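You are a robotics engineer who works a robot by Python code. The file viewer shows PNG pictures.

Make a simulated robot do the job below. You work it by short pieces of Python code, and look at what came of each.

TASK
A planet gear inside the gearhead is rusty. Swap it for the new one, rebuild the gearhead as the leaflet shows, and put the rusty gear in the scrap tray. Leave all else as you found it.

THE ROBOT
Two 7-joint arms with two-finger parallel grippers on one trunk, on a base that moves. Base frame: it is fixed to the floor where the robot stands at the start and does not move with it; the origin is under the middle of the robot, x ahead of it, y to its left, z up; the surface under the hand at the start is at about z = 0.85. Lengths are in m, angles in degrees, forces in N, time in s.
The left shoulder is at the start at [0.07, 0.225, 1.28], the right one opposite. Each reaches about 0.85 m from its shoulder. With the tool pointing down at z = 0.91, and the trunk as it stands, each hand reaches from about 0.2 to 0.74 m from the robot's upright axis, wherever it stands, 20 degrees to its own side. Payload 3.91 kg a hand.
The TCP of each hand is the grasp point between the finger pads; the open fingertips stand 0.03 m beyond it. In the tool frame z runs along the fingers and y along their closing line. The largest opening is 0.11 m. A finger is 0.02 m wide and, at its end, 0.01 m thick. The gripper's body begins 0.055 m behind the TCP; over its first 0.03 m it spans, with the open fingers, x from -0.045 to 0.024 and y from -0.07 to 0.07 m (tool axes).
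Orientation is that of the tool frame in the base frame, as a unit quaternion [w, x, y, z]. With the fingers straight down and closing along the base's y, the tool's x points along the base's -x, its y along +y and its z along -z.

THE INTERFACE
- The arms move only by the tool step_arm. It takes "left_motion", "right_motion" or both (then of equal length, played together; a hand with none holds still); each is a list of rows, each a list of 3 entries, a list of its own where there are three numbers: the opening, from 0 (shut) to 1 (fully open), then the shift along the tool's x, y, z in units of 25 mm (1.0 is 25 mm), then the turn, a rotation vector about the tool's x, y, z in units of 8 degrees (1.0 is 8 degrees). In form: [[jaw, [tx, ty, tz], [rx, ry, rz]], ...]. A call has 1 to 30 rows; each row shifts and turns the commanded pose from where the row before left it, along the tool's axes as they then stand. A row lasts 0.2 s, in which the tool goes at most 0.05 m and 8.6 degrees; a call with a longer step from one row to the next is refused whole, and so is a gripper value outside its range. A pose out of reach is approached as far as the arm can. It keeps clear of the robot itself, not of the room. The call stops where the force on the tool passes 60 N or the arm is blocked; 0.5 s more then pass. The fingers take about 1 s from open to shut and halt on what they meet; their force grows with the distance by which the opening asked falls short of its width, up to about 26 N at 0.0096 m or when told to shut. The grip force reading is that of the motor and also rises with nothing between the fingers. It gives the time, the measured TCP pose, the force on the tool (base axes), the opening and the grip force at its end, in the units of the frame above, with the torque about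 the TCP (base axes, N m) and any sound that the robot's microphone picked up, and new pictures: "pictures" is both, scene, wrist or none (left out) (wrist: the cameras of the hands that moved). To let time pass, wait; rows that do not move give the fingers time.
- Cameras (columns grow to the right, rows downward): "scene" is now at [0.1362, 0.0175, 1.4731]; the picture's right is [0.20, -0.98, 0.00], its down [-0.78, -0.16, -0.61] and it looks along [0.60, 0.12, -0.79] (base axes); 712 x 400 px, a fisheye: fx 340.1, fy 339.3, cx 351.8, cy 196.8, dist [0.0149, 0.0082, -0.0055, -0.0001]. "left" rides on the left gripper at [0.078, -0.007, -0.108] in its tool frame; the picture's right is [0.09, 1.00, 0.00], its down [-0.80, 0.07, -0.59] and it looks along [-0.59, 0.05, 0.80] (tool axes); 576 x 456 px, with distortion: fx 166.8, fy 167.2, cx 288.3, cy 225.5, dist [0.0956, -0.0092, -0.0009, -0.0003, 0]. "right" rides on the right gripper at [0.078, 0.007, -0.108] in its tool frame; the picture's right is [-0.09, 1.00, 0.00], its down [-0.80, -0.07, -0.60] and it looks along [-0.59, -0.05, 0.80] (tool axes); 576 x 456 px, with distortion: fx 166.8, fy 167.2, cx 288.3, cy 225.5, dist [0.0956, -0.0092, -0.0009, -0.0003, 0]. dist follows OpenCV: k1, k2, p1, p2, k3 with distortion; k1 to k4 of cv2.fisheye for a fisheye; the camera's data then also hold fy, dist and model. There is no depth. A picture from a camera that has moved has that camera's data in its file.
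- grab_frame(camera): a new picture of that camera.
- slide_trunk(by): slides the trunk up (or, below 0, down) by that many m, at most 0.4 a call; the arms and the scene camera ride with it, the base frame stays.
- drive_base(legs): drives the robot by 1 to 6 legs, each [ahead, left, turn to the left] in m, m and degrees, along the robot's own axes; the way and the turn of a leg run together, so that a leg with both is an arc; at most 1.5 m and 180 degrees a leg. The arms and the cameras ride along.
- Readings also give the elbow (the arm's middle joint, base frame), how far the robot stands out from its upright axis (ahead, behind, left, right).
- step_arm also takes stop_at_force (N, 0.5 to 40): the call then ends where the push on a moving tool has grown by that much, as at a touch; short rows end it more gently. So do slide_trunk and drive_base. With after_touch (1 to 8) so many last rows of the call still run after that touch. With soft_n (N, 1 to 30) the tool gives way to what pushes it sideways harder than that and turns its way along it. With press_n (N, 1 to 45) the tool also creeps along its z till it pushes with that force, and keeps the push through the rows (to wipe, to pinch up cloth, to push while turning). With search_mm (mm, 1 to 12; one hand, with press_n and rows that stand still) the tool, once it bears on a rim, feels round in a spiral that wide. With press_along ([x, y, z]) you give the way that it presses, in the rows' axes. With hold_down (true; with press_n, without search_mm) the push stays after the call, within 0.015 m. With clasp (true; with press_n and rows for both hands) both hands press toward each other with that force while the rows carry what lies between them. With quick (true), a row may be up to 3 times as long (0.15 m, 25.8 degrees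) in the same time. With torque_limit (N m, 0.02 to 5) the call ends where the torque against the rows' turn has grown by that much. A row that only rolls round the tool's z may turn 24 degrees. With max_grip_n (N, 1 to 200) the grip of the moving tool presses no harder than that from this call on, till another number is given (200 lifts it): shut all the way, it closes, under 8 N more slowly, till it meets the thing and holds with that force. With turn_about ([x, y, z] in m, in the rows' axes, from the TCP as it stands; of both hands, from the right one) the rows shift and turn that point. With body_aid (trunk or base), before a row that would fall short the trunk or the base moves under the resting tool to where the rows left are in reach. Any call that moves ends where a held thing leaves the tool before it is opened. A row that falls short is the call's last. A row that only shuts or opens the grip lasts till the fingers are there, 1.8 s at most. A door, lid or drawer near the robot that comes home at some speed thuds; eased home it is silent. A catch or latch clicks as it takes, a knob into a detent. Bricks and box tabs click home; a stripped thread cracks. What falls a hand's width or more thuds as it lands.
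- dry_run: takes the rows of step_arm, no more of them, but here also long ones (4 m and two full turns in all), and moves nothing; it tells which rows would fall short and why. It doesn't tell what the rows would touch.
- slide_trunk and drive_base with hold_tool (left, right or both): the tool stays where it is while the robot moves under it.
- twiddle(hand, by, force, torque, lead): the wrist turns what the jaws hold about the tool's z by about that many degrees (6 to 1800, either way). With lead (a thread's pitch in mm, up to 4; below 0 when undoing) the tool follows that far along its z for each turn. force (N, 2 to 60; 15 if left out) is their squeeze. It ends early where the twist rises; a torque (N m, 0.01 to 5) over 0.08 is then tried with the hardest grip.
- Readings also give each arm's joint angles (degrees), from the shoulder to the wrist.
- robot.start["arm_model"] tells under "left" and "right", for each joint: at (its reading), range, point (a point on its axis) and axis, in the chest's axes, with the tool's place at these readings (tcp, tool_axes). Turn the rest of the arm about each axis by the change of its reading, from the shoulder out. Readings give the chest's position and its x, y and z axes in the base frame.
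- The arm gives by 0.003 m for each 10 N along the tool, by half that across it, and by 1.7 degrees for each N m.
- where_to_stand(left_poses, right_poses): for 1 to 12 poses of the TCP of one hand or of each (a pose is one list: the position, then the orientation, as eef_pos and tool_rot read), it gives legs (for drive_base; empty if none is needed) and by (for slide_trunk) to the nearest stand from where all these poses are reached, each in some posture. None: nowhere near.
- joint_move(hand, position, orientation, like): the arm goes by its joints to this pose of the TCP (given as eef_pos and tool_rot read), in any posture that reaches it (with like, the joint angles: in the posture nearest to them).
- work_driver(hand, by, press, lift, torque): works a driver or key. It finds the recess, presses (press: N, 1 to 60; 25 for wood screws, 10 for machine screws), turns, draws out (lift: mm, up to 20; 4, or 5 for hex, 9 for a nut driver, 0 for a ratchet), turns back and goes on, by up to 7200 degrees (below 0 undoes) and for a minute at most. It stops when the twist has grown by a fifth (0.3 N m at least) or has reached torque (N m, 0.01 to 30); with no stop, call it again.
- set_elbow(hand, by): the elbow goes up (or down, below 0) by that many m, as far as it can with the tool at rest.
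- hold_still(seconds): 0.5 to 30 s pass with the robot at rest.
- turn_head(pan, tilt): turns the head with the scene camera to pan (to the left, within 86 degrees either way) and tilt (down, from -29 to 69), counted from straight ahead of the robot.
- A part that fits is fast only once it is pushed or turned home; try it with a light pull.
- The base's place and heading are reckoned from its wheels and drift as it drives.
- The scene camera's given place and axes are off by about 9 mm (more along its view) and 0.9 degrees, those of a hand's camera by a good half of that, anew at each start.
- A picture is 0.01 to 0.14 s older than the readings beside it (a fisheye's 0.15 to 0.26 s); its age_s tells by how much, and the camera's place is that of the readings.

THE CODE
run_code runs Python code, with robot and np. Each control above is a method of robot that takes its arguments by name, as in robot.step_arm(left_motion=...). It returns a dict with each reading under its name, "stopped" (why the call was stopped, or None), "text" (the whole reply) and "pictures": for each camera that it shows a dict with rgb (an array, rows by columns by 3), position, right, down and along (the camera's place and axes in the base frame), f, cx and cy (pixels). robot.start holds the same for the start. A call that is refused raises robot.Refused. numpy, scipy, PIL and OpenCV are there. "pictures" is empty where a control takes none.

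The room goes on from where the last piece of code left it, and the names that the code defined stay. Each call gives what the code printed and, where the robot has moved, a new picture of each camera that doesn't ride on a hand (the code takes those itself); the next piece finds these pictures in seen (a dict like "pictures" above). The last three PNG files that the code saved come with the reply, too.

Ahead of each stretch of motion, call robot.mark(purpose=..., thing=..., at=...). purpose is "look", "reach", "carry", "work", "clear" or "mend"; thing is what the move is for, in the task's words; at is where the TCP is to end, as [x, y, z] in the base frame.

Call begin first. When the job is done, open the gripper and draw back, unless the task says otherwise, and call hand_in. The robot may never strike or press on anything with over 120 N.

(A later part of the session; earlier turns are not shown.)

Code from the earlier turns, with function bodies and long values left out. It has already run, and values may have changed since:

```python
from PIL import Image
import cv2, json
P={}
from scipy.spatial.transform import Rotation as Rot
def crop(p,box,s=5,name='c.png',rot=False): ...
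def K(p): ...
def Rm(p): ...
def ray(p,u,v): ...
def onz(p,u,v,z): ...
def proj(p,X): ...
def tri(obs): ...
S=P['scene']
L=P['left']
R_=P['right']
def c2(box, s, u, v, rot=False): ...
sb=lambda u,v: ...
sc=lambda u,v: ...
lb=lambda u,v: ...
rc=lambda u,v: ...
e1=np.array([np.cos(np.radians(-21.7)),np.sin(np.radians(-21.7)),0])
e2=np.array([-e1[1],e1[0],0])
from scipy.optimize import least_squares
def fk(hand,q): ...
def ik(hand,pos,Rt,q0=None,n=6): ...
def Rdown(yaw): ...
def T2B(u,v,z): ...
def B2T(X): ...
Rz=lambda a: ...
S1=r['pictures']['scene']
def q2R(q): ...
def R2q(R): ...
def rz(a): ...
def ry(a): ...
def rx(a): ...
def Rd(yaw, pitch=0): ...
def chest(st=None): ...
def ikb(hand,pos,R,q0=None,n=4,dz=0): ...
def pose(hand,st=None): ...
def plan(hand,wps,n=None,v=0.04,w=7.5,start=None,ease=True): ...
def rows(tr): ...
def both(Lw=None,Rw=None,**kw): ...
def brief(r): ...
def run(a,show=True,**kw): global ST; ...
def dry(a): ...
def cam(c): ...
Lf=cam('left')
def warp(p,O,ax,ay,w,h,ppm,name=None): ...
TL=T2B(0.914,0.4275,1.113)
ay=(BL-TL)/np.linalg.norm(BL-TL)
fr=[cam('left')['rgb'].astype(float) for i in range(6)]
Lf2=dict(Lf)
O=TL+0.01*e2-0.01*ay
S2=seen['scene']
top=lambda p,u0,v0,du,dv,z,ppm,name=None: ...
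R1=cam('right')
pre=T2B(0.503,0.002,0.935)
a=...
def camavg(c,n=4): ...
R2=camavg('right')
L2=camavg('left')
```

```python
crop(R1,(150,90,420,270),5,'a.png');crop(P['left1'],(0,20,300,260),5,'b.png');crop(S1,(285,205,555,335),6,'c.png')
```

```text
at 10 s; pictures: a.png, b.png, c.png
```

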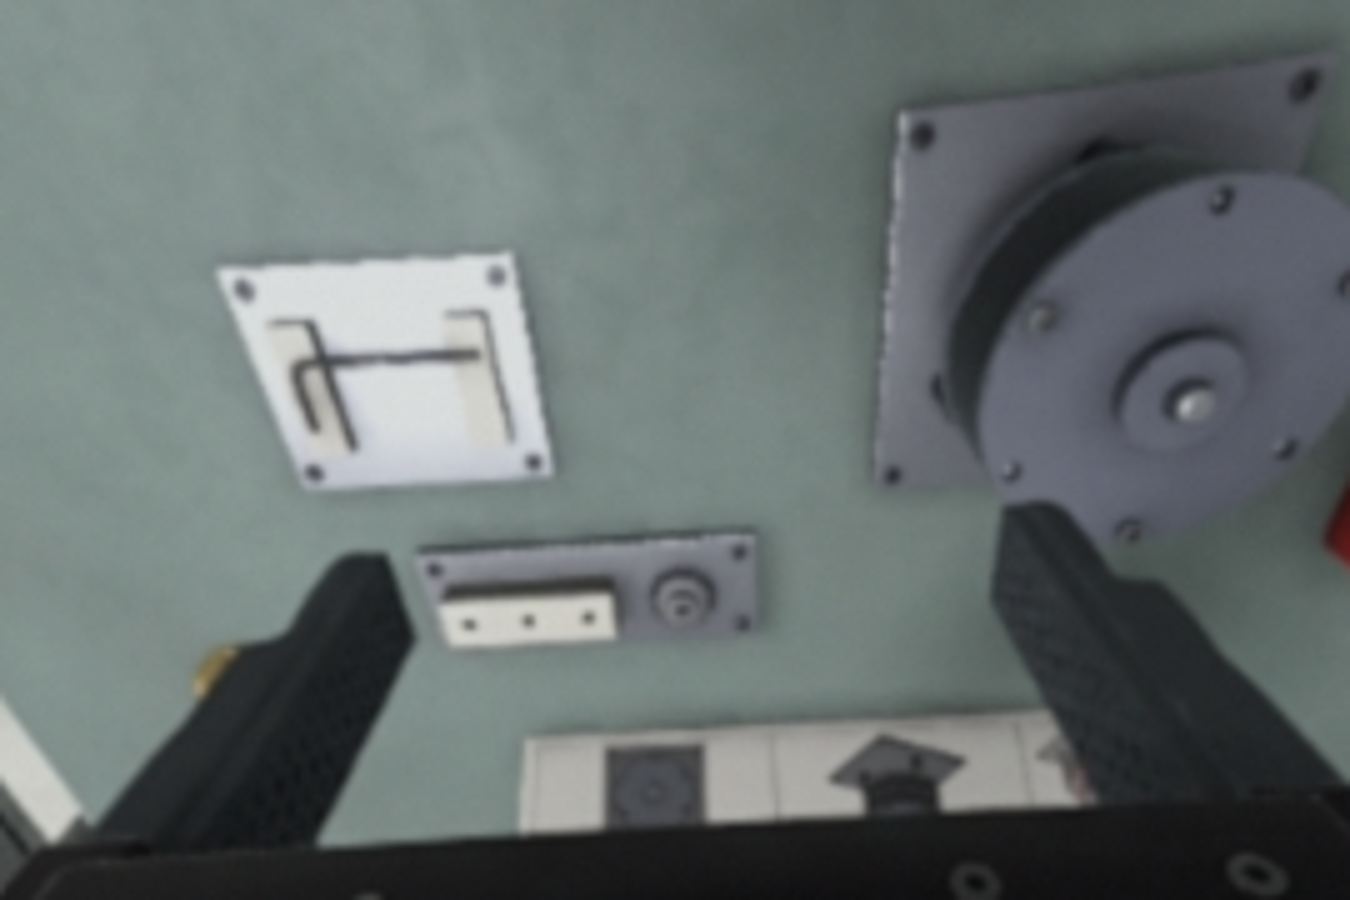

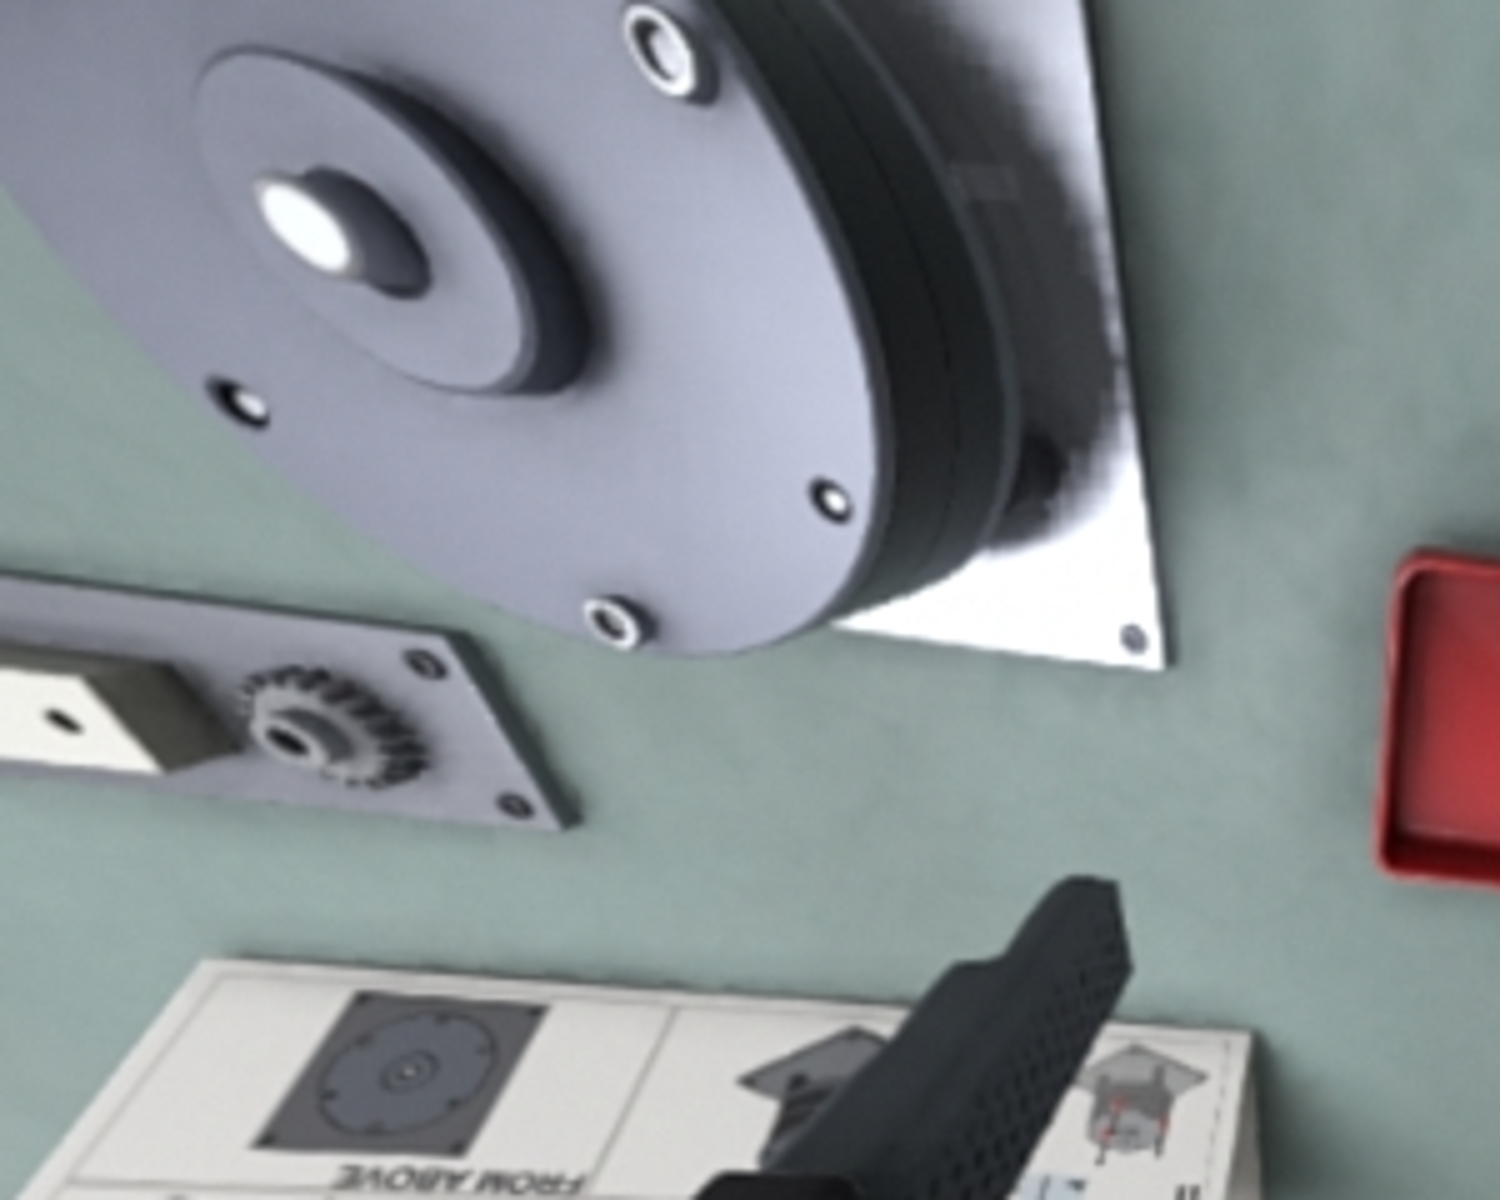

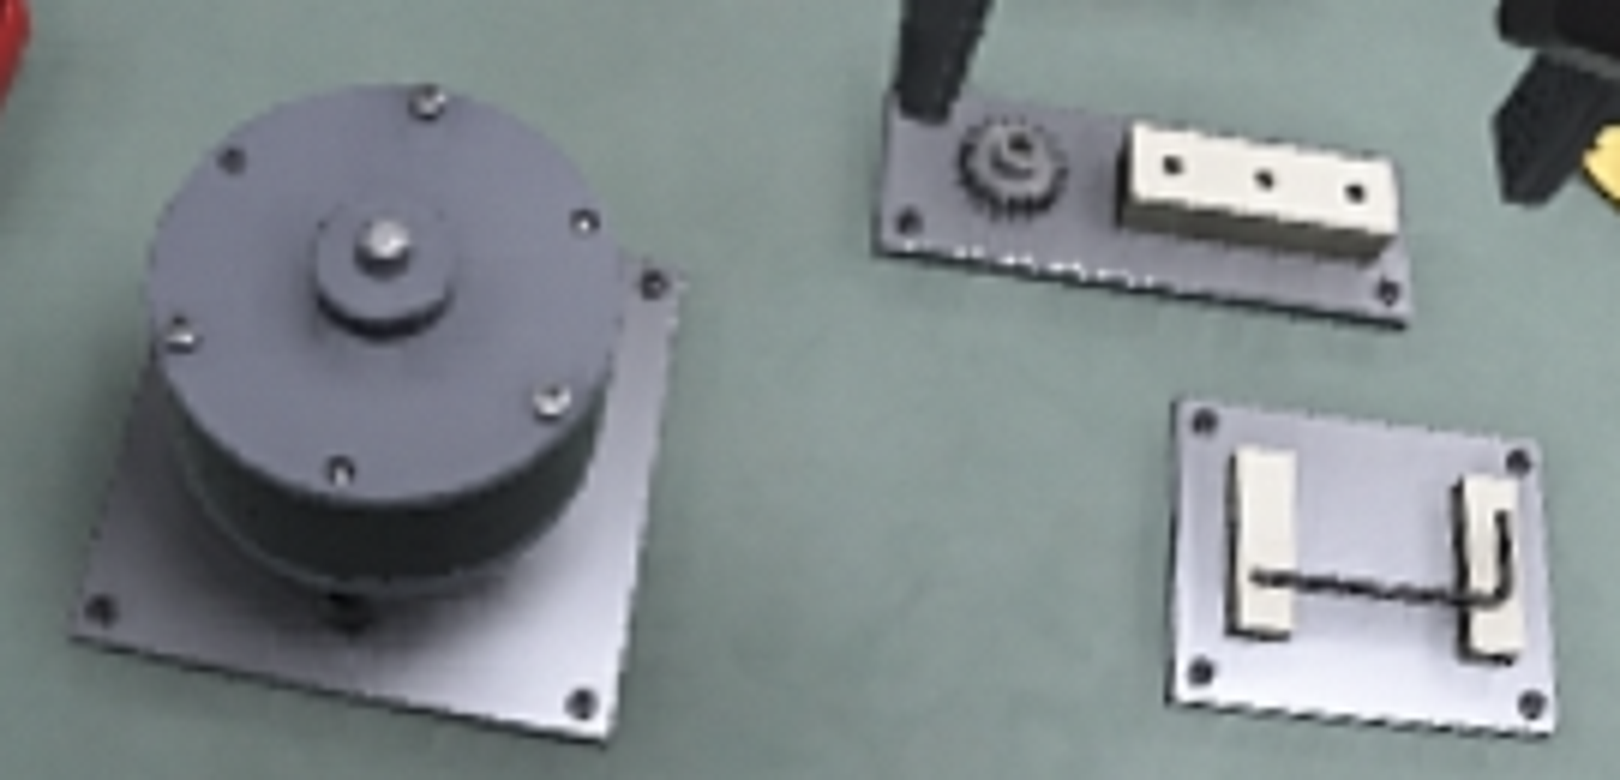

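```python
VIEWS={}  # name -> dict(p,cam,stand,obs)
def addview(name,p,c,box,s,obs,stand=1,rot=False,sig=0.35):
    V=VIEWS.setdefault(name,dict(p=p,cam=c,stand=stand,obs={}))
    for k,(u,v) in obs.items(): V['obs'][k]=(np.array(c2(box,s,u,v,rot)) if box else np.array([u,v],float),sig)
addview('R1',R1,'right',(150,90,420,270),5,dict(gFR=(923,134),gFL=(1303,85),gBR=(892,474),sF=(1042,318),pF=(1221,199),pR=(1012,470),sB=(1128,532),pB=(1284,447),shaft=(1194,404),kFR=(245,290),kFL=(496,275),kBR=(314,473),kBL=(534,462),rFR=(435,569),rFL=(739,551),rBL=(743,623),h3=(469,625),h2=(528,621),h1=(588,618),gear=(682,608),keytip=(479,354)))
addview('L1',P['left1'],'left',(0,20,300,260),5,dict(sL=(661,50),shaft=(306,228),pR=(239,402),pB=(831,499),sB=(611,623),gBL=(1134,638),rFL=(425,664),rBL=(515,805),gear=(287,742),h1=(63,719)))
addview('S1',S1,'scene',(285,205,555,335),6,dict(sB=(429,99),pB=(231,160),pR=(585,221),sL=(179,333),sF=(553,398),pF=(341,468),shaft=(382,238),gBR=(653,283),gFL=(101,609),gFR=(582,703),rFL=(908,221),rFR=(1388,291),h1=(1172,165),h2=(1265,178),h3=(1356,191),gear=(1019,144),kBL=(1205,421),kBR=(1518,461),kFL=(1200,671),kFR=(1533,704),keytip=(1252,577)))
addview('R2',R2,'right',(130,20,450,290),4,dict(kFL=(495,469),kBL=(867,438),kFR=(560,847),rFR=(1045,697),h3=(1234,655),keytip=(620,533)))
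addview('L2',L2,'left',(130,20,450,290),4,dict(gFL=(420,407),gBL=(772,449),sL=(494,568),pB=(675,579),pF=(418,696),sB=(735,733),sF=(502,824),pR=(642,826),shaft=(575,741),gear=(781,929),rFL=(751,868),kFL=(523,962),kBL=(643,969)))
addview('S0',S,'scene',(290,130,410,255),8,dict(gFL=(116,618),gFR=(568,877),gBR=(855,490),sL=(255,270),sF=(600,436),pF=(350,443),pR=(724,300),pB=(390,147),sB=(607,144),shaft=(487,224)),0)
addview('S0',S,'scene',(420,170,590,310),7,dict(h1=(412,211),h2=(507,258),h3=(604,306),keytip=(325,625),kBL=(350,472),kFL=(238,703),kFR=(598,887),kBR=(691,648),rFR=(612,428)),0)
addview('L0',L,'left',(0,70,340,280),4,dict(gFL=(314,358),gFR=(631,508),gBL=(399,167),sL=(446,178),sF=(734,274),pR=(735,172),pB=(478,97),h1=(1129,274),h2=(1240,304),keytip=(1311,629),kBL=(1175,472),kFL=(1250,697),gear=(968,234),rFL=(851,264),rBL=(849,201)),0,True)
addview('R0',R_,'right',(170,140,420,270),5,dict(gFL=(91,331),gBR=(454,200),pR=(332,123),h1=(739,168),h2=(792,181),h3=(847,194),keytip=(728,388),kBL=(731,305),kFL=(690,441),kFR=(914,512),kBR=(933,361),gear=(660,150),rFL=(595,186),rBL=(620,133),rFR=(863,253)),0,True)
CAL={c:np.zeros(6) for c in ['scene','left','right']}
def corr(p,c=None,cal=None,extra=None):
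    c=c or p.get('hand');d=(cal or CAL)[c];R=Rm(p)
    U,_,Vt=np.linalg.svd(R);R=U@Vt
    pos=np.array(p['position'])+R@d[:3];R=R@Rot.from_rotvec(d[3:]).as_matrix()
    if extra is not None:
        Re=Rot.from_rotvec(extra[3:]).as_matrix();pos=pos+extra[:3];R=Re@R
    q=dict(p);q.update(position=pos,right=R[:,0],down=R[:,1],along=R[:,2]);return q
LM={}
GROUPS=[['gFL','gFR','gBL','gBR'],['kFL','kFR','kBL','kBR'],['rFL','rFR','rBL'],['h1','h2','h3'],['pF','pR','pB'],['sL','sF','sB']]
TOOLOBS=[]  # (cam, p, point in tool frame (callable/array), uv, sig)
FIX={}      # landmark -> (xyz, sig)
def BA(verbose=True,vs=(0.0003,0.0008)):
    global CAL,LM,VX
    names=sorted({k for V in VIEWS.values() for k in V['obs']});vn=list(VIEWS)
    for k in names:
        if k not in LM: LM[k]=tri([(corr(V['p'],V['cam']),*V['obs'][k][0]) for V in VIEWS.values() if k in V['obs']])[0]
    cs=['scene','left','right']
    x0=np.r_[np.concatenate([CAL[c] for c in cs]),np.zeros(3),np.zeros(6*len(vn)),np.concatenate([LM[k] for k in names])]
    def unpack(x):
        cal={c:x[6*i:6*i+6] for i,c in enumerate(cs)};b=x[18:21];ex=x[21:21+6*len(vn)].reshape(-1,6)
        lm=dict(zip(names,x[21+6*len(vn):].reshape(-1,3)));return cal,b,ex,lm
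    def f(x,rep=False):
        cal,b,ex,lm=unpack(x);out=[]
        for i,n in enumerate(vn):
            V=VIEWS[n];ks=list(V['obs']);X=np.array([lm[k] for k in ks])
            if V['stand']==0: X=X@rz(np.degrees(b[2])).T+[b[0],b[1],0]
            e=proj(corr(V['p'],V['cam'],cal,ex[i]),X)-np.array([V['obs'][k][0] for k in ks])
            if rep: print(n,'rms %.2f'%np.sqrt((e**2).mean()),'ex mm',(ex[i][:3]*1000).round(1),'deg',np.degrees(ex[i][3:]).round(2),{k:tuple(np.round(ee,1).tolist()) for k,ee in zip(ks,e) if np.abs(ee).max()>0.7})
            out.append((e/np.array([V['obs'][k][1] for k in ks])[:,None]).ravel())
            out.append(ex[i][:3]/vs[0]);out.append(ex[i][3:]/vs[1])
        for c,p,Xt,uv,sg in TOOLOBS:
            e=proj(corr(p,c,cal),p['tp']+p['tR']@np.array(Xt))[0]-uv
            if rep: print('tool',c,Xt,e.round(1))
            out.append(e/np.array(sg))
        for c in cs:
            k=1 if c=='scene' else 0.6
            out.append(cal[c][:3]/(0.006*k));out.append(cal[c][3:]/(np.radians(0.6)*k))
        out.append(b/np.array([0.01,0.01,0.02]))
        for g in GROUPS:
            z=np.array([lm[k][2] for k in g if k in lm])
            if len(z): out.append((z-z.mean())/0.0002)
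        for k,(X,sg) in FIX.items(): out.append((lm[k]-X)/np.array(sg))
        return np.concatenate(out)
    s=least_squares(f,x0,loss='soft_l1',f_scale=2.0,x_scale=0.001)
    cal,b,ex,lm=unpack(s.x);CAL={c:cal[c].copy() for c in cs};LM.update(lm);VX=dict(zip(vn,ex))
    cov=np.linalg.inv(s.jac.T@s.jac);sd=np.sqrt(np.diag(cov))
    if verbose:
        f(s.x,True)
        for i,c in enumerate(cs): print(c,(cal[c][:3]*1000).round(1),np.degrees(cal[c][3:]).round(2),'sd',(sd[6*i:6*i+3]*1000).round(1),np.degrees(sd[6*i+3:6*i+6]).round(2))
        print('base',b.round(4))
        for k,d in zip(names,sd[21+6*len(vn):].reshape(-1,3)): print(k,B2T(lm[k]).round(4),(d*1000).round(1))
BA()
```

```text
R1 rms 0.16 ex mm [ 0.1 -0.2  0.4] deg [-0.04 -0.03 -0.02] {}
L1 rms 0.17 ex mm [ 0.1  0.2 -0.1] deg [ 0.01 -0.01  0.  ] {}
S1 rms 0.18 ex mm [-0.3 -0.  -0.1] deg [-0.01  0.07 -0.02] {}
R2 rms 0.16 ex mm [-0.   0.1 -0.2] deg [ 0.02  0.01 -0.01] {}
L2 rms 0.23 ex mm [ 0.  -0.1  0.2] deg [-0.02 -0.01  0.03] {'shaft': (0.1, 0.8)}
S0 rms 0.27 ex mm [0.2 0.1 0. ] deg [ 0.03 -0.06  0.01] {'gBR': (-0.1, 0.9), 'sB': (0.8, -0.2)}
L0 rms 0.15 ex mm [-0.1 -0.3 -0. ] deg [-0.03  0.02 -0.03] {}
R0 rms 0.18 ex mm [-0.1  0.2 -0.1] deg [0.04 0.03 0.03] {}
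scene [1.9 2.6 5.5] [ 0.74 -0.01  0.61] sd [1.6 2.3 2.3] [0.16 0.15 0.1 ]
left [ 2.9 -3.1 -2.1] [-0.27  0.05  0.36] sd [0.6 1.6 2.1] [0.1  0.1  0.11]
right [-0.6 -0.2 -3.1] [-0.26  0.06 -0.28] sd [1.  1.7 2.1] [0.13 0.13 0.12]
base [-0.0001 -0.0016  0.004 ]
gBL [0.5904 0.3984 0.8631] [0.6 0.6 2.8]
gBR [0.5886 0.2472 0.8631] [0.9 0.7 2.8]
gFL [0.4409 0.4004 0.8631] [0.5 0.5 2.8]
gFR [0.4377 0.2502 0.8631] [0.6 0.6 2.8]
gear [0.6518 0.1259 0.8826] [0.8 1.  2.8]
h1 [0.6512 0.0703 0.8849] [0.8 0.9 2.8]
h2 [0.6509 0.0351 0.885 ] [0.9 1.  2.8]
h3 [0.651 0.    0.885] [0.9 1.  2.8]
kBL [0.5656 0.0521 0.8587] [0.7 0.7 2.7]
kBR [ 0.5633 -0.0684  0.8587] [0.9 1.1 2.7]
kFL [0.475  0.0536 0.8586] [0.6 0.6 2.7]
kFR [ 0.473  -0.0665  0.8587] [0.7 1.  2.7]
keytip [0.5052 0.0399 0.8698] [0.6 0.8 2.7]
pB [0.5447 0.3741 0.9724] [0.4 0.5 2.7]
pF [0.4561 0.3248 0.9724] [0.5 0.5 2.7]
pR [0.5432 0.2722 0.9724] [0.5 0.5 2.6]
rBL [0.677  0.1608 0.8625] [0.9 0.9 2.8]
rFL [0.6273 0.1615 0.8625] [0.7 0.8 2.8]
rFR [ 0.6249 -0.0191  0.8625] [0.8 1.1 2.8]
sB [0.5734 0.322  0.9771] [0.5 0.5 2.6]
sF [0.4848 0.2727 0.9771] [0.5 0.5 2.6]
sL [0.4861 0.3745 0.9771] [0.4 0.4 2.6]
shaft [0.5147 0.3236 0.996 ] [0.4 0.5 2.6]
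at 10 s; pictures: none, as the robot has not moved
```

```python
def addtool(c,p,st_pose,gap,box,s,pts,w):
    p=dict(p);p['tp'],p['tR']=st_pose
    for (sx,sy),(u,v) in pts.items():
        TOOLOBS.append((c,p,(sx*w,sy*gap/2,0.03),np.array(c2(box,s,u,v)),(0.7,0.7)))
for w in [0.006,0.008,0.010]:
    TOOLOBS.clear()
    addtool('left',L2,(L2['tp'],L2['tR']),0.0661,(130,20,450,290),4,{(1,-1):(474,714),(-1,-1):(481,775),(1,1):(778,735),(-1,1):(763,800)},w)
    addtool('left',L,pose('left',robot.start),0.1102,(0,20,300,260),5,{(1,-1):(1116,882),(-1,-1):(1132,968)},w)
    addtool('right',R_,pose('right',robot.start),0.1099,(150,90,420,270),5,{(1,-1):(388,555),(-1,-1):(414,638),(1,1):(1005,508),(-1,1):(993,598)},w)
    addtool('right',R2,(R2['tp'],R2['tR']),0.0441,(130,20,450,290),4,{(1,-1):(532,715),(-1,-1):(543,778),(1,1):(735,698)},w)
    print(w,[ (proj(corr(p,c),p['tp']+p['tR']@np.array(Xt))[0]-uv).round(1).tolist() for c,p,Xt,uv,sg in TOOLOBS])
crop(L2,(215,170,365,260),9,'a.png')
```

```text
0.006 [[4.0, 2.0], [2.9, -2.2], [-1.5, 1.8], [-0.3, -3.9], [1.3, 0.6], [0.0, -5.2], [5.7, -0.8], [4.0, -6.5], [0.4, -0.2], [0.8, -6.6], [0.4, 0.2], [-0.2, -4.7], [-3.7, 0.9]]
0.008 [[3.9, 0.0], [3.0, -0.4], [-1.1, -0.1], [-0.7, -2.2], [1.0, -1.4], [0.3, -3.4], [5.0, -2.7], [4.5, -4.8], [0.7, -2.3], [0.5, -4.7], [-0.0, -1.8], [0.1, -2.9], [-3.7, -1.1]]
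0.01 [[3.8, -2.0], [3.1, 1.3], [-0.6, -2.0], [-1.1, -0.5], [0.6, -3.5], [0.6, -1.6], [4.4, -4.6], [5.1, -3.1], [1.1, -4.4], [0.3, -2.9], [-0.4, -3.7], [0.4, -1.2], [-3.7, -3.1]]
at 10 s; pictures: a.png
```

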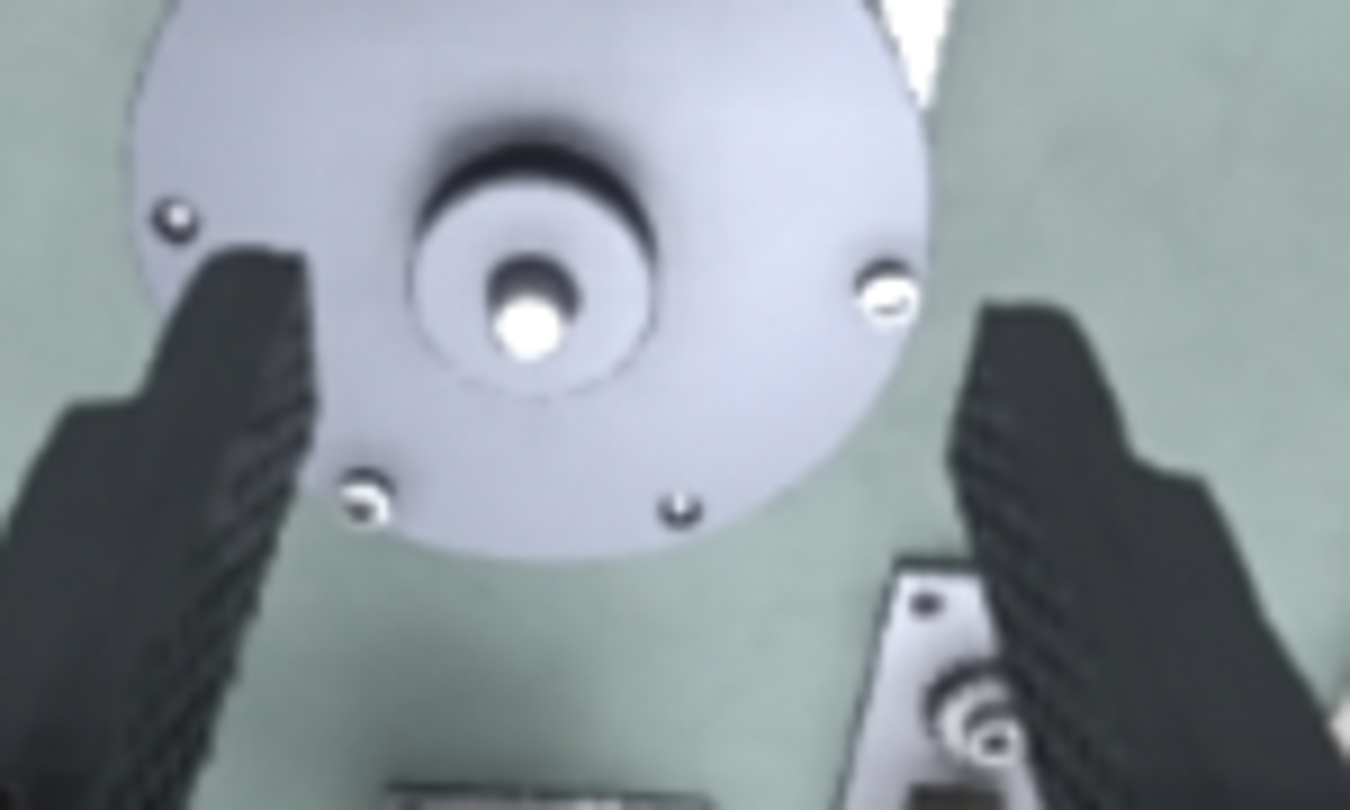

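```python
w=0.0095;go=0.0036
TOOLOBS.clear()
addtool('left',L2,(L2['tp'],L2['tR']),0.0661+go,(215,170,365,260),9,{(1,-1):(304,254),(-1,-1):(320,405),(1,1):(982,303),(-1,1):(947,455)},w)
addtool('left',L,pose('left',robot.start),0.1102+go,(0,20,300,260),5,{(1,-1):(1116,882),(-1,-1):(1132,968)},w)
addtool('right',R_,pose('right',robot.start),0.1099+go,(150,90,420,270),5,{(1,-1):(388,555),(-1,-1):(414,638),(1,1):(1005,508),(-1,1):(993,598)},w)
addtool('right',R2,(R2['tp'],R2['tR']),0.0441+go,(130,20,450,290),4,{(1,-1):(532,715),(-1,-1):(543,778),(1,1):(735,698)},w)
BA()
def grid(im,u0,v0,du,dv,ppm,step=0.01,name=None):
    im=im.copy()
    for u in np.arange(np.ceil((u0-du/2)/step)*step,u0+du/2,step):
        y=int(round((u0+du/2-u)*ppm));cv2.line(im,(0,y),(12,y),(255,255,0),1);cv2.putText(im,'%.3f'%u,(14,y+4),0,0.4,(255,255,0),1)
    for v in np.arange(np.ceil((v0-dv/2)/step)*step,v0+dv/2,step):
        x=int(round((v0+dv/2-v)*ppm));cv2.line(im,(x,0),(x,12),(255,255,0),1);cv2.putText(im,'%.3f'%v,(x-20,24),0,0.4,(255,255,0),1)
    if name: Image.fromarray(im).save(name)
    return im
def topg(p,u0,v0,du,dv,z,ppm,name=None,c=None,step=0.01):
    return grid(top(corr(p,c),u0,v0,du,dv,z,ppm),u0,v0,du,dv,ppm,step,name)
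topg(R2,0.515,-0.01,0.1,0.14,LM['keytip'][2],8000,'a.png');
```

```text
R1 rms 0.19 ex mm [ 0.4 -0.4  0.5] deg [-0.05 -0.08 -0.03] {}
L1 rms 0.18 ex mm [ 0.4  0.3 -0.2] deg [ 0.02 -0.04  0.02] {}
S1 rms 0.18 ex mm [-0.2 -0.  -0.1] deg [-0.01  0.05 -0.01] {}
R2 rms 0.12 ex mm [-0.2  0.1 -0.1] deg [ 0.01  0.02 -0.01] {}
L2 rms 0.24 ex mm [-0.3 -0.   0.1] deg [0.01 0.01 0.02] {'shaft': (0.0, 0.8)}
S0 rms 0.25 ex mm [0.2 0.1 0. ] deg [ 0.03 -0.05  0.01] {'gBR': (-0.1, 0.8), 'sB': (0.8, -0.2)}
L0 rms 0.15 ex mm [-0.1 -0.3 -0.1] deg [-0.02  0.01 -0.03] {}
R0 rms 0.19 ex mm [-0.1  0.2 -0.2] deg [0.02 0.04 0.04] {'gear': (0.7, -0.3)}
tool left (0.0095, -0.034850000000000006, 0.03) [1.1 0.2]
tool left (-0.0095, -0.034850000000000006, 0.03) [0.4 0.9]
tool left (0.0095, 0.034850000000000006, 0.03) [1.3 0.3]
tool left (-0.0095, 0.034850000000000006, 0.03) [1.  0.1]
tool left (0.0095, -0.056900000000000006, 0.03) [-1.9 -1.7]
tool left (-0.0095, -0.056900000000000006, 0.03) [-1.9 -0.8]
tool right (0.0095, -0.05675, 0.03) [ 1.6 -1.1]
tool right (-0.0095, -0.05675, 0.03) [ 2.2 -0.7]
tool right (0.0095, 0.05675, 0.03) [ 2.4 -1. ]
tool right (-0.0095, 0.05675, 0.03) [ 1.6 -0.7]
tool right (0.0095, -0.02385, 0.03) [-3.1 -0.2]
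tool right (-0.0095, -0.02385, 0.03) [-2.2  1.2]
tool right (0.0095, 0.02385, 0.03) [-2.4  0.2]
scene [1.3 4.2 7.3] [ 0.82 -0.06  0.55] sd [1.6 1.8 1.2] [0.16 0.15 0.09]
left [ 3.  -4.7 -1.8] [-0.34  0.16  0.28] sd [0.4 0.4 0.8] [0.09 0.1  0.09]
right [-0.3 -3.9 -2.6] [-0.59  0.19 -0.24] sd [0.7 0.5 0.9] [0.12 0.11 0.1 ]
base [-0.0014 -0.0015  0.0039]
gBL [0.59   0.3994 0.8627] [0.6 0.6 1.3]
gBR [0.5887 0.2486 0.8627] [0.8 0.6 1.3]
gFL [0.441  0.4012 0.8627] [0.5 0.5 1.3]
gFR [0.438  0.2513 0.8627] [0.5 0.5 1.3]
gear [0.652  0.1276 0.8819] [0.7 0.9 1.3]
h1 [0.6516 0.072  0.884 ] [0.7 0.9 1.2]
h2 [0.6514 0.0368 0.884 ] [0.8 0.9 1.2]
h3 [0.6513 0.0019 0.884 ] [0.7 0.9 1.2]
kBL [0.5661 0.0538 0.8577] [0.5 0.6 1.1]
kBR [ 0.5639 -0.0665  0.8577] [0.7 0.9 1.1]
kFL [0.4758 0.0551 0.8576] [0.5 0.5 1.1]
kFR [ 0.4738 -0.0647  0.8577] [0.7 0.8 1.1]
keytip [0.5059 0.0416 0.8688] [0.5 0.6 1.2]
pB [0.5444 0.375  0.9717] [0.4 0.4 1. ]
pF [0.456  0.3257 0.9716] [0.5 0.5 1. ]
pR [0.5431 0.2734 0.9717] [0.4 0.5 0.9]
rBL [0.6772 0.1625 0.8618] [0.7 0.9 1.3]
rFL [0.6275 0.1631 0.8618] [0.6 0.8 1.3]
rFR [ 0.6251 -0.0172  0.8618] [0.7 0.9 1.3]
sB [0.5731 0.3232 0.9764] [0.4 0.5 1. ]
sF [0.4847 0.2738 0.9764] [0.4 0.5 0.9]
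sL [0.4859 0.3753 0.9764] [0.4 0.4 0.9]
shaft [0.5145 0.3246 0.9952] [0.4 0.5 1. ]
at 10 s; pictures: a.png
```

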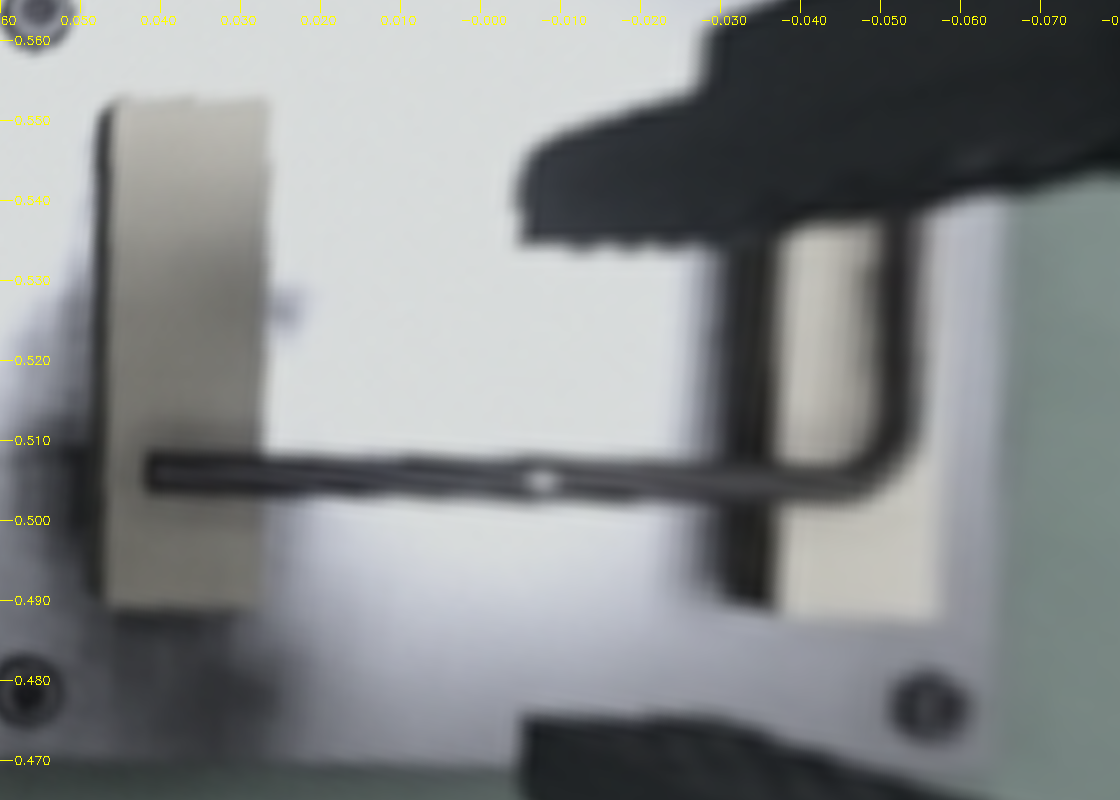

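```python
for c in ['left','right']:
    for i in range(2):
        r=robot.grab_frame(camera=c);p=r['pictures'][c]
        if i==0: print(list(r.keys()))
        if c+'_eef_pos' in r:
            tp,tR=pose(c,r);print(c,B2T(tp).round(4),(tR.T@(p['position']-tp)).round(4),(tR.T@Rm(p)).round(4).tolist())
    print('old',B2T(pose(c)[0]).round(4),(pose(c)[1].T@(p['position']-pose(c)[0])).round(4))
print(r['text'])
```

```text
['stopped', 'text', 'taken', 'pictures']
old [0.5307 0.3594 1.0906] [ 0.0785 -0.0094 -0.1087]
['stopped', 'text', 'taken', 'pictures']
old [0.5043 0.0039 0.9355] [ 0.0761  0.0085 -0.1101]
taken
at 10 s; pictures: none, as the robot has not moved
```

```python
r=robot.hold_still(seconds=0.5);ST=r;brief(r)
for c in ['left','right']:
    p=cam(c);tp,tR=pose(c,r);print(c,(tR.T@(p['position']-tp)).round(4),(tR.T@Rm(p)).round(4).tolist())
    q={'left':L2,'right':R2}[c];print('cam moved',(p['position']-q['position']).round(4))
for c,p in (('left',L),('right',R_)):
    tp,tR=pose(c,robot.start);print(c,'start',(tR.T@(p['position']-tp)).round(4),(tR.T@Rm(p)).round(4).tolist())
```

```text
left T [0.5307 0.3594 1.0906] z [ 0.003  0.001 -1.   ] x [0.003 1.    0.001] F [-0.3, -0.4, 0.3] M [0.0, -0.01, 0.01] gap 0.0661 gf 0.2 q [124.9, 32.0, -115.7, 116.6, -71.4, 22.9, 82.0]
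right T [0.5042 0.0039 0.9354] z [ 0.  0. -1.] x [-0.002  1.     0.   ] F [0.6, -0.1, 0.0] M [-0.04, 0.01, 0.04] gap 0.0441 gf 0.1 q [103.3, 55.9, -122.9, 117.9, -67.1, -3.7, -121.3]
t 10.0 chest z 1.2819 {'left_mean force': [0.17, 0.02, 0.03], 'right_mean force': [0.06, -0.21, 0.37]}
left [ 0.0785 -0.0094 -0.1087] [[0.0884, -0.801, -0.5922], [0.996, 0.0696, 0.0543], [-0.0023, -0.5947, 0.8039]]
cam moved [0. 0. 0.]
right [ 0.0761  0.0086 -0.1101] [[-0.0878, -0.801, -0.5922], [0.9961, -0.0721, -0.0502], [-0.0025, -0.5943, 0.8043]]
cam moved [ 0.      0.     -0.0001]
left start [ 0.0779 -0.0065 -0.1096] [[0.0915, -0.8006, -0.5922], [0.9958, 0.0729, 0.0554], [-0.0011, -0.5947, 0.8039]]
right start [ 0.0757  0.0045 -0.1102] [[-0.0867, -0.8004, -0.5931], [0.9963, -0.0696, -0.0517], [0.0001, -0.5954, 0.8035]]
at 10 s; pictures: scene
```

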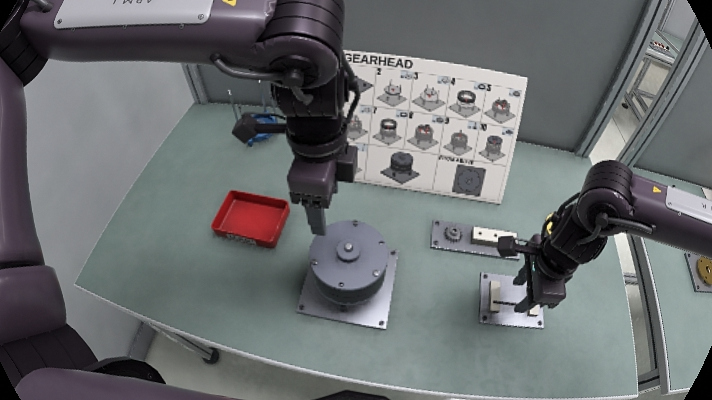

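```python
def orth(R):
    U,_,Vt=np.linalg.svd(R);return U@Vt
MNT={'left':(np.array([0.078,-0.007,-0.108]),orth(np.array([[0.09,-0.8008,-0.5922],[0.996,0.0712,0.0549],[-0.0017,-0.5947,0.8039]]))),
     'right':(np.array([0.078,0.007,-0.108]),orth(np.array([[-0.0873,-0.8007,-0.5926],[0.9962,-0.0709,-0.051],[-0.0012,-0.5948,0.8039]])))}
def toolof(p,c):
    t,Rc_=MNT[c];R=orth(Rm(p))@Rc_.T;return np.array(p['position'])-R@t,R
def fromtool(p,c,tp,tR):
    t,Rc_=MNT[c];R=tR@Rc_;q=dict(p);q.update(position=tp+tR@t,right=R[:,0],down=R[:,1],along=R[:,2]);return q
reads={'L0':pose('left',robot.start),'R0':pose('right',robot.start),'L2':pose('left'),'R2':pose('right'),
 'L1':(np.array([0.7385,0.25,1.0841]),q2R([-0.003,0.192,0.981,-0.001])),'R1':(T2B(0.4707,0.1493,1.1871),q2R([-0.002,0.191,0.982,-0.001]))}
for n,(tp,tR) in reads.items():
    V=VIEWS[n];p2,R2_=toolof(V['p'],V['cam']);print(n,'cam-derived minus read (table axes) mm',(B2T(p2-tp)*1000).round(1),'deg',B2T(np.degrees(Rot.from_matrix(R2_@tR.T).as_rotvec())).round(2))
def settool():
    TOOLOBS.clear()
    for n,gap,box,s,pts in [('L2',0.0661,(215,170,365,260),9,{(1,-1):(304,254),(-1,-1):(320,405),(1,1):(982,303),(-1,1):(947,455)}),
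     ('L1',0.1102,(0,20,300,260),5,{(1,-1):(1116,882),(-1,-1):(1132,968)}),
     ('R1',0.1099,(150,90,420,270),5,{(1,-1):(388,555),(-1,-1):(414,638),(1,1):(1005,508),(-1,1):(993,598)}),
     ('R2',0.0441,(130,20,450,290),4,{(1,-1):(532,715),(-1,-1):(543,778),(1,1):(735,698)})]:
        V=VIEWS[n];addtool(V['cam'],V['p'],toolof(V['p'],V['cam']),gap+go,box,s,pts,w)
orig={n:VIEWS[n]['p'] for n in reads}
for n,(tp,tR) in reads.items(): VIEWS[n]['p']=fromtool(orig[n],VIEWS[n]['cam'],tp,tR)
settool();print('--- B: from TCP readings');BA()
for n in reads: VIEWS[n]['p']=orig[n]
settool();print('--- A: given camera places');BA()
```

```text
L0 cam-derived minus read (table axes) mm [-0.1  0.6  1.6] deg [-0.03 -0.02  0.09]
R0 cam-derived minus read (table axes) mm [ 3.2 -1.6  2.3] deg [-0.06 -0.06  0.04]
L2 cam-derived minus read (table axes) mm [-2.5  0.5  0.7] deg [ 0.   -0.03 -0.09]
R2 cam-derived minus read (table axes) mm [ 1.7 -1.8  2.1] deg [ 0.03 -0.09 -0.03]
L1 cam-derived minus read (table axes) mm [-0.5  0.3  1.7] deg [-0.12  0.01  0.01]
R1 cam-derived minus read (table axes) mm [2.8 1.3 2.4] deg [ 0.   -0.04 -0.04]
--- B: from TCP readings
R1 rms 0.16 ex mm [0.7 0.1 0.3] deg [ 0.02 -0.17  0.01] {}
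L1 rms 0.17 ex mm [ 0.1  0.2 -0. ] deg [-0.01 -0.01 -0.  ] {}
S1 rms 0.18 ex mm [-0.2 -0.1 -0. ] deg [-0.03  0.05 -0.02] {}
R2 rms 0.12 ex mm [-0.  -0.  -0.1] deg [ 0.    0.01 -0.01] {}
L2 rms 0.22 ex mm [-0.5 -0.1  0.1] deg [-0.01  0.03 -0.01] {}
S0 rms 0.25 ex mm [0.2 0.2 0. ] deg [ 0.05 -0.03  0.02] {'gBR': (-0.1, 0.7), 'sB': (0.8, -0.2)}
L0 rms 0.14 ex mm [ 0.   0.  -0.1] deg [0.03 0.01 0.  ] {}
R0 rms 0.19 ex mm [-0.2 -0.2 -0.2] deg [-0.05  0.05 -0.01] {}
tool left (0.0095, -0.034850000000000006, 0.03) [-0.1 -0.5]
tool left (-0.0095, -0.034850000000000006, 0.03) [-0.6  0.5]
tool left (0.0095, 0.034850000000000006, 0.03) [ 1.1 -0.5]
tool left (-0.0095, 0.034850000000000006, 0.03) [ 0.9 -0.4]
tool left (0.0095, -0.056900000000000006, 0.03) [-0.2 -0.8]
tool left (-0.0095, -0.056900000000000006, 0.03) [-0.2  0.3]
tool right (0.0095, -0.05675, 0.03) [-0.7 -0.2]
tool right (-0.0095, -0.05675, 0.03) [0.2 0.3]
tool right (0.0095, 0.05675, 0.03) [ 0.6 -0.9]
tool right (-0.0095, 0.05675, 0.03) [ 0.1 -0.5]
tool right (0.0095, -0.02385, 0.03) [-0.8 -0.5]
tool right (-0.0095, -0.02385, 0.03) [0.1 1. ]
tool right (0.0095, 0.02385, 0.03) [ 0.3 -0.4]
scene [1.6 5.1 9.2] [0.77 0.09 0.86] sd [1.6 1.7 1.1] [0.16 0.15 0.08]
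left [ 2.1 -4.4 -0.7] [-0.29 -0.17  0.48] sd [0.4 0.4 0.7] [0.09 0.09 0.08]
right [-0.1 -0.5 -1.9] [-0.36 -0.12  0.03] sd [0.4 0.4 0.7] [0.12 0.1  0.09]
base [-0.0016 -0.0019  0.0035]
gBL [0.59   0.3974 0.862 ] [0.6 0.6 1.1]
gBR [0.5876 0.2469 0.862 ] [0.8 0.6 1.1]
gFL [0.4413 0.4    0.862 ] [0.5 0.5 1.1]
gFR [0.4374 0.2504 0.862 ] [0.5 0.5 1.1]
gear [0.6503 0.1256 0.8807] [0.6 0.9 1.2]
h1 [0.6494 0.0704 0.8831] [0.6 0.8 1.1]
h2 [0.6488 0.0353 0.8832] [0.7 0.9 1.1]
h3 [6.484e-01 6.000e-04 8.831e-01] [0.7 0.9 1.1]
kBL [0.5639 0.0529 0.8572] [0.4 0.6 1. ]
kBR [ 0.5608 -0.067   0.8572] [0.7 0.9 1. ]
kFL [0.4738 0.0548 0.8572] [0.5 0.5 0.9]
kFR [ 0.4711 -0.0647  0.8572] [0.6 0.7 1. ]
keytip [0.5038 0.041  0.8682] [0.5 0.6 1. ]
pB [0.5447 0.3733 0.9703] [0.4 0.4 0.8]
pF [0.4561 0.3245 0.9703] [0.5 0.4 0.8]
pR [0.5428 0.2719 0.9703] [0.4 0.5 0.8]
rBL [0.6755 0.1603 0.8608] [0.7 0.9 1.1]
rFL [0.6261 0.1613 0.8608] [0.5 0.7 1.1]
rFR [ 0.6223 -0.0183  0.8608] [0.6 0.9 1.1]
sB [0.5731 0.3213 0.9749] [0.4 0.5 0.8]
sF [0.4845 0.2725 0.975 ] [0.4 0.4 0.8]
sL [0.4864 0.3739 0.9749] [0.4 0.4 0.8]
shaft [0.5147 0.3231 0.9937] [0.4 0.4 0.8]
--- A: given camera places
R1 rms 0.15 ex mm [ 0.1 -0.2  0.3] deg [-0.03 -0.04 -0.01] {}
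L1 rms 0.18 ex mm [ 0.2  0.5 -0.2] deg [ 0.02 -0.02  0.  ] {}
S1 rms 0.19 ex mm [-0.2  0.  -0.1] deg [-0.    0.06 -0.01] {}
R2 rms 0.17 ex mm [-0.1  0.2 -0.3] deg [ 0.02  0.01 -0.01] {}
L2 rms 0.25 ex mm [ 0.  -0.7  0.3] deg [-0.05 -0.01  0.04] {'shaft': (0.2, 0.9)}
S0 rms 0.27 ex mm [0.2 0.  0.1] deg [ 0.02 -0.06  0.01] {'gBR': (-0.1, 0.9), 'sB': (0.8, -0.2)}
L0 rms 0.15 ex mm [-0.1 -0.2  0. ] deg [-0.03  0.02 -0.02] {}
R0 rms 0.18 ex mm [-0.1  0.2 -0.1] deg [0.03 0.03 0.03] {}
tool left (0.0095, -0.034850000000000006, 0.03) [-0.4 -0.6]
tool left (-0.0095, -0.034850000000000006, 0.03) [-1.   0.3]
tool left (0.0095, 0.034850000000000006, 0.03) [ 0.2 -0.3]
tool left (-0.0095, 0.034850000000000006, 0.03) [-0.1 -0.4]
tool left (0.0095, -0.056900000000000006, 0.03) [-0.3 -0.9]
tool left (-0.0095, -0.056900000000000006, 0.03) [-0.4  0. ]
tool right (0.0095, -0.05675, 0.03) [-0.2 -0.3]
tool right (-0.0095, -0.05675, 0.03) [0.5 0.1]
tool right (0.0095, 0.05675, 0.03) [ 0.2 -0.1]
tool right (-0.0095, 0.05675, 0.03) [-0.3  0.2]
tool right (0.0095, -0.02385, 0.03) [-0.4 -0.3]
tool right (-0.0095, -0.02385, 0.03) [0.2 1.1]
tool right (0.0095, 0.02385, 0.03) [0.3 0.1]
scene [1.9 3.3 5.9] [ 0.74 -0.01  0.55] sd [1.6 1.7 1.1] [0.16 0.14 0.08]
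left [ 2.  -4.4 -2.1] [-0.34  0.08  0.31] sd [0.4 0.4 0.6] [0.09 0.09 0.08]
right [-0.5 -0.2 -3. ] [-0.22  0.06 -0.35] sd [0.4 0.4 0.6] [0.1  0.1  0.09]
base [-0.0003 -0.0022  0.0042]
gBL [0.5896 0.3982 0.8632] [0.6 0.6 1.1]
gBR [0.588  0.2473 0.8632] [0.8 0.6 1.1]
gFL [0.4404 0.4002 0.8632] [0.5 0.5 1.1]
gFR [0.4373 0.2502 0.8632] [0.5 0.5 1.1]
gear [0.6513 0.1262 0.8826] [0.6 0.9 1.2]
h1 [0.6508 0.0707 0.8848] [0.6 0.8 1.1]
h2 [0.6506 0.0354 0.8849] [0.7 0.9 1.1]
h3 [6.508e-01 4.000e-04 8.848e-01] [0.7 0.9 1.1]
kBL [0.5655 0.0523 0.8586] [0.4 0.6 1. ]
kBR [ 0.5633 -0.0681  0.8585] [0.7 0.9 1. ]
kFL [0.4749 0.0538 0.8585] [0.4 0.5 0.9]
kFR [ 0.473  -0.0664  0.8585] [0.6 0.7 1. ]
keytip [0.5052 0.0401 0.8695] [0.4 0.6 1.1]
pB [0.544  0.374  0.9723] [0.4 0.4 0.8]
pF [0.4556 0.3248 0.9723] [0.5 0.5 0.8]
pR [0.5426 0.2723 0.9723] [0.3 0.5 0.8]
rBL [0.6764 0.161  0.8624] [0.7 0.8 1.1]
rFL [0.6269 0.1617 0.8624] [0.5 0.7 1.1]
rFR [ 0.6246 -0.0188  0.8624] [0.6 0.9 1.1]
sB [0.5727 0.3221 0.977 ] [0.4 0.5 0.8]
sF [0.4843 0.2728 0.977 ] [0.4 0.4 0.8]
sL [0.4855 0.3744 0.977 ] [0.3 0.4 0.8]
shaft [0.5142 0.3236 0.9959] [0.3 0.5 0.8]
at 10 s; pictures: none, as the robot has not moved
```

```python
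pa,pb=P['right1'],R1
print('given cam diff',B2T(pb['position']-pa['position']).round(4),B2T(np.degrees(Rot.from_matrix(orth(Rm(pb))@orth(Rm(pa)).T).as_rotvec())).round(2))
print('tcp read diff',B2T(T2B(0.4707,0.1493,1.1871)-np.array([0.4955,-0.0329,1.1866])).round(4))
print('derived-read after drive',B2T(toolof(pa,'right')[0]-np.array([0.4955,-0.0329,1.1866])).round(4))
ga=cv2.cvtColor(pa['rgb'],cv2.COLOR_RGB2GRAY);gb=cv2.cvtColor(pb['rgb'],cv2.COLOR_RGB2GRAY)
ks=['gFR','gFL','sF','pF','shaft','kFR','kFL','kBL','h2','gear']
ub=np.array([VIEWS['R1']['obs'][k][0] for k in ks],np.float32).reshape(-1,1,2)
ua,st,_=cv2.calcOpticalFlowPyrLK(gb,ga,ub,None,winSize=(15,15),maxLevel=1)
X=np.array([LM[k] for k in ks])
print('seen shift',(ub-ua).reshape(-1,2).round(2).tolist())
print('pred shift',(proj(corr(pb,'right'),X)-proj(corr(pa,'right'),X)).round(2).tolist())
```

```text
given cam diff [-0.0007 -0.0003  0.0005] [0.01 0.04 0.1 ]
tcp read diff [-0.0018 -0.0033  0.0005]
derived-read after drive [ 0.0018 -0.0019  0.0025]
seen shift [[0.7900000214576721, 0.3100000023841858], [0.6800000071525574, 0.05000000074505806], [0.9800000190734863, 0.8600000143051147], [0.9599999785423279, 0.6000000238418579], [0.9100000262260437, -0.019999999552965164], [1.059999942779541, 0.3799999952316284], [0.23000000417232513, 0.25], [0.36000001430511475, -0.30000001192092896], [0.41999998688697815, 0.11999999731779099], [0.41999998688697815, 0.3700000047683716]]
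pred shift [[-0.03, 0.69], [-0.37, 0.92], [-0.16, 0.65], [-0.32, 0.87], [-0.31, 0.63], [0.24, 0.28], [0.16, 0.38], [0.06, 0.26], [0.0, 0.19], [-0.04, 0.24]]
at 10 s; pictures: none, as the robot has not moved
```

```python
def rel(hand,p,Xcam):
    """target for the TCP reading, given a wanted TCP place in the (camera-derived) world of picture p, taken at the present pose"""
    return pose(hand)[0]+(np.array(Xcam)-toolof(p,hand)[0])
g=rel('right',R2,T2B(0.5047,0.007,0.8910))
print(B2T(g))
KEYG=g.copy()
robot.mark(purpose="reach",thing="hex key",at=list(g))
r=run(both(Rw=[(g+[0,0,0.012],Rd(-91),0.22,0.015),(g,None,0.2,0.006)]))
R3=camavg('right');crop(R3,(200,100,380,280),6,'a.png')
print(B2T(toolof(R3,'right')[0]))
```

```text
[0.50297921 0.00882753 0.88885466]
left T [0.5306 0.3595 1.0906] z [ 0.003  0.001 -1.   ] x [0.003 1.    0.001] F [-0.4, -0.1, 0.7] M [-0.04, -0.02, -0.02] gap 0.0661 gf 0.0 q [124.9, 32.0, -115.7, 116.6, -71.4, 22.9, 82.0]
right T [0.5017 0.0083 0.8905] z [ 0.004  0.002 -1.   ] x [0.02  1.    0.002] F [-0.5, -0.7, -0.1] M [0.0, -0.01, 0.01] gap 0.0269 gf 0.0 q [96.6, 53.3, -124.4, 114.1, -61.2, -8.1, -121.7]
t 11.8 chest z 1.2819 {"right joints allow a turn about the tool's z of": [300.0, -50.0]}
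[0.50224131 0.00635791 0.89198564]
at 12 s; pictures: scene, a.png
```

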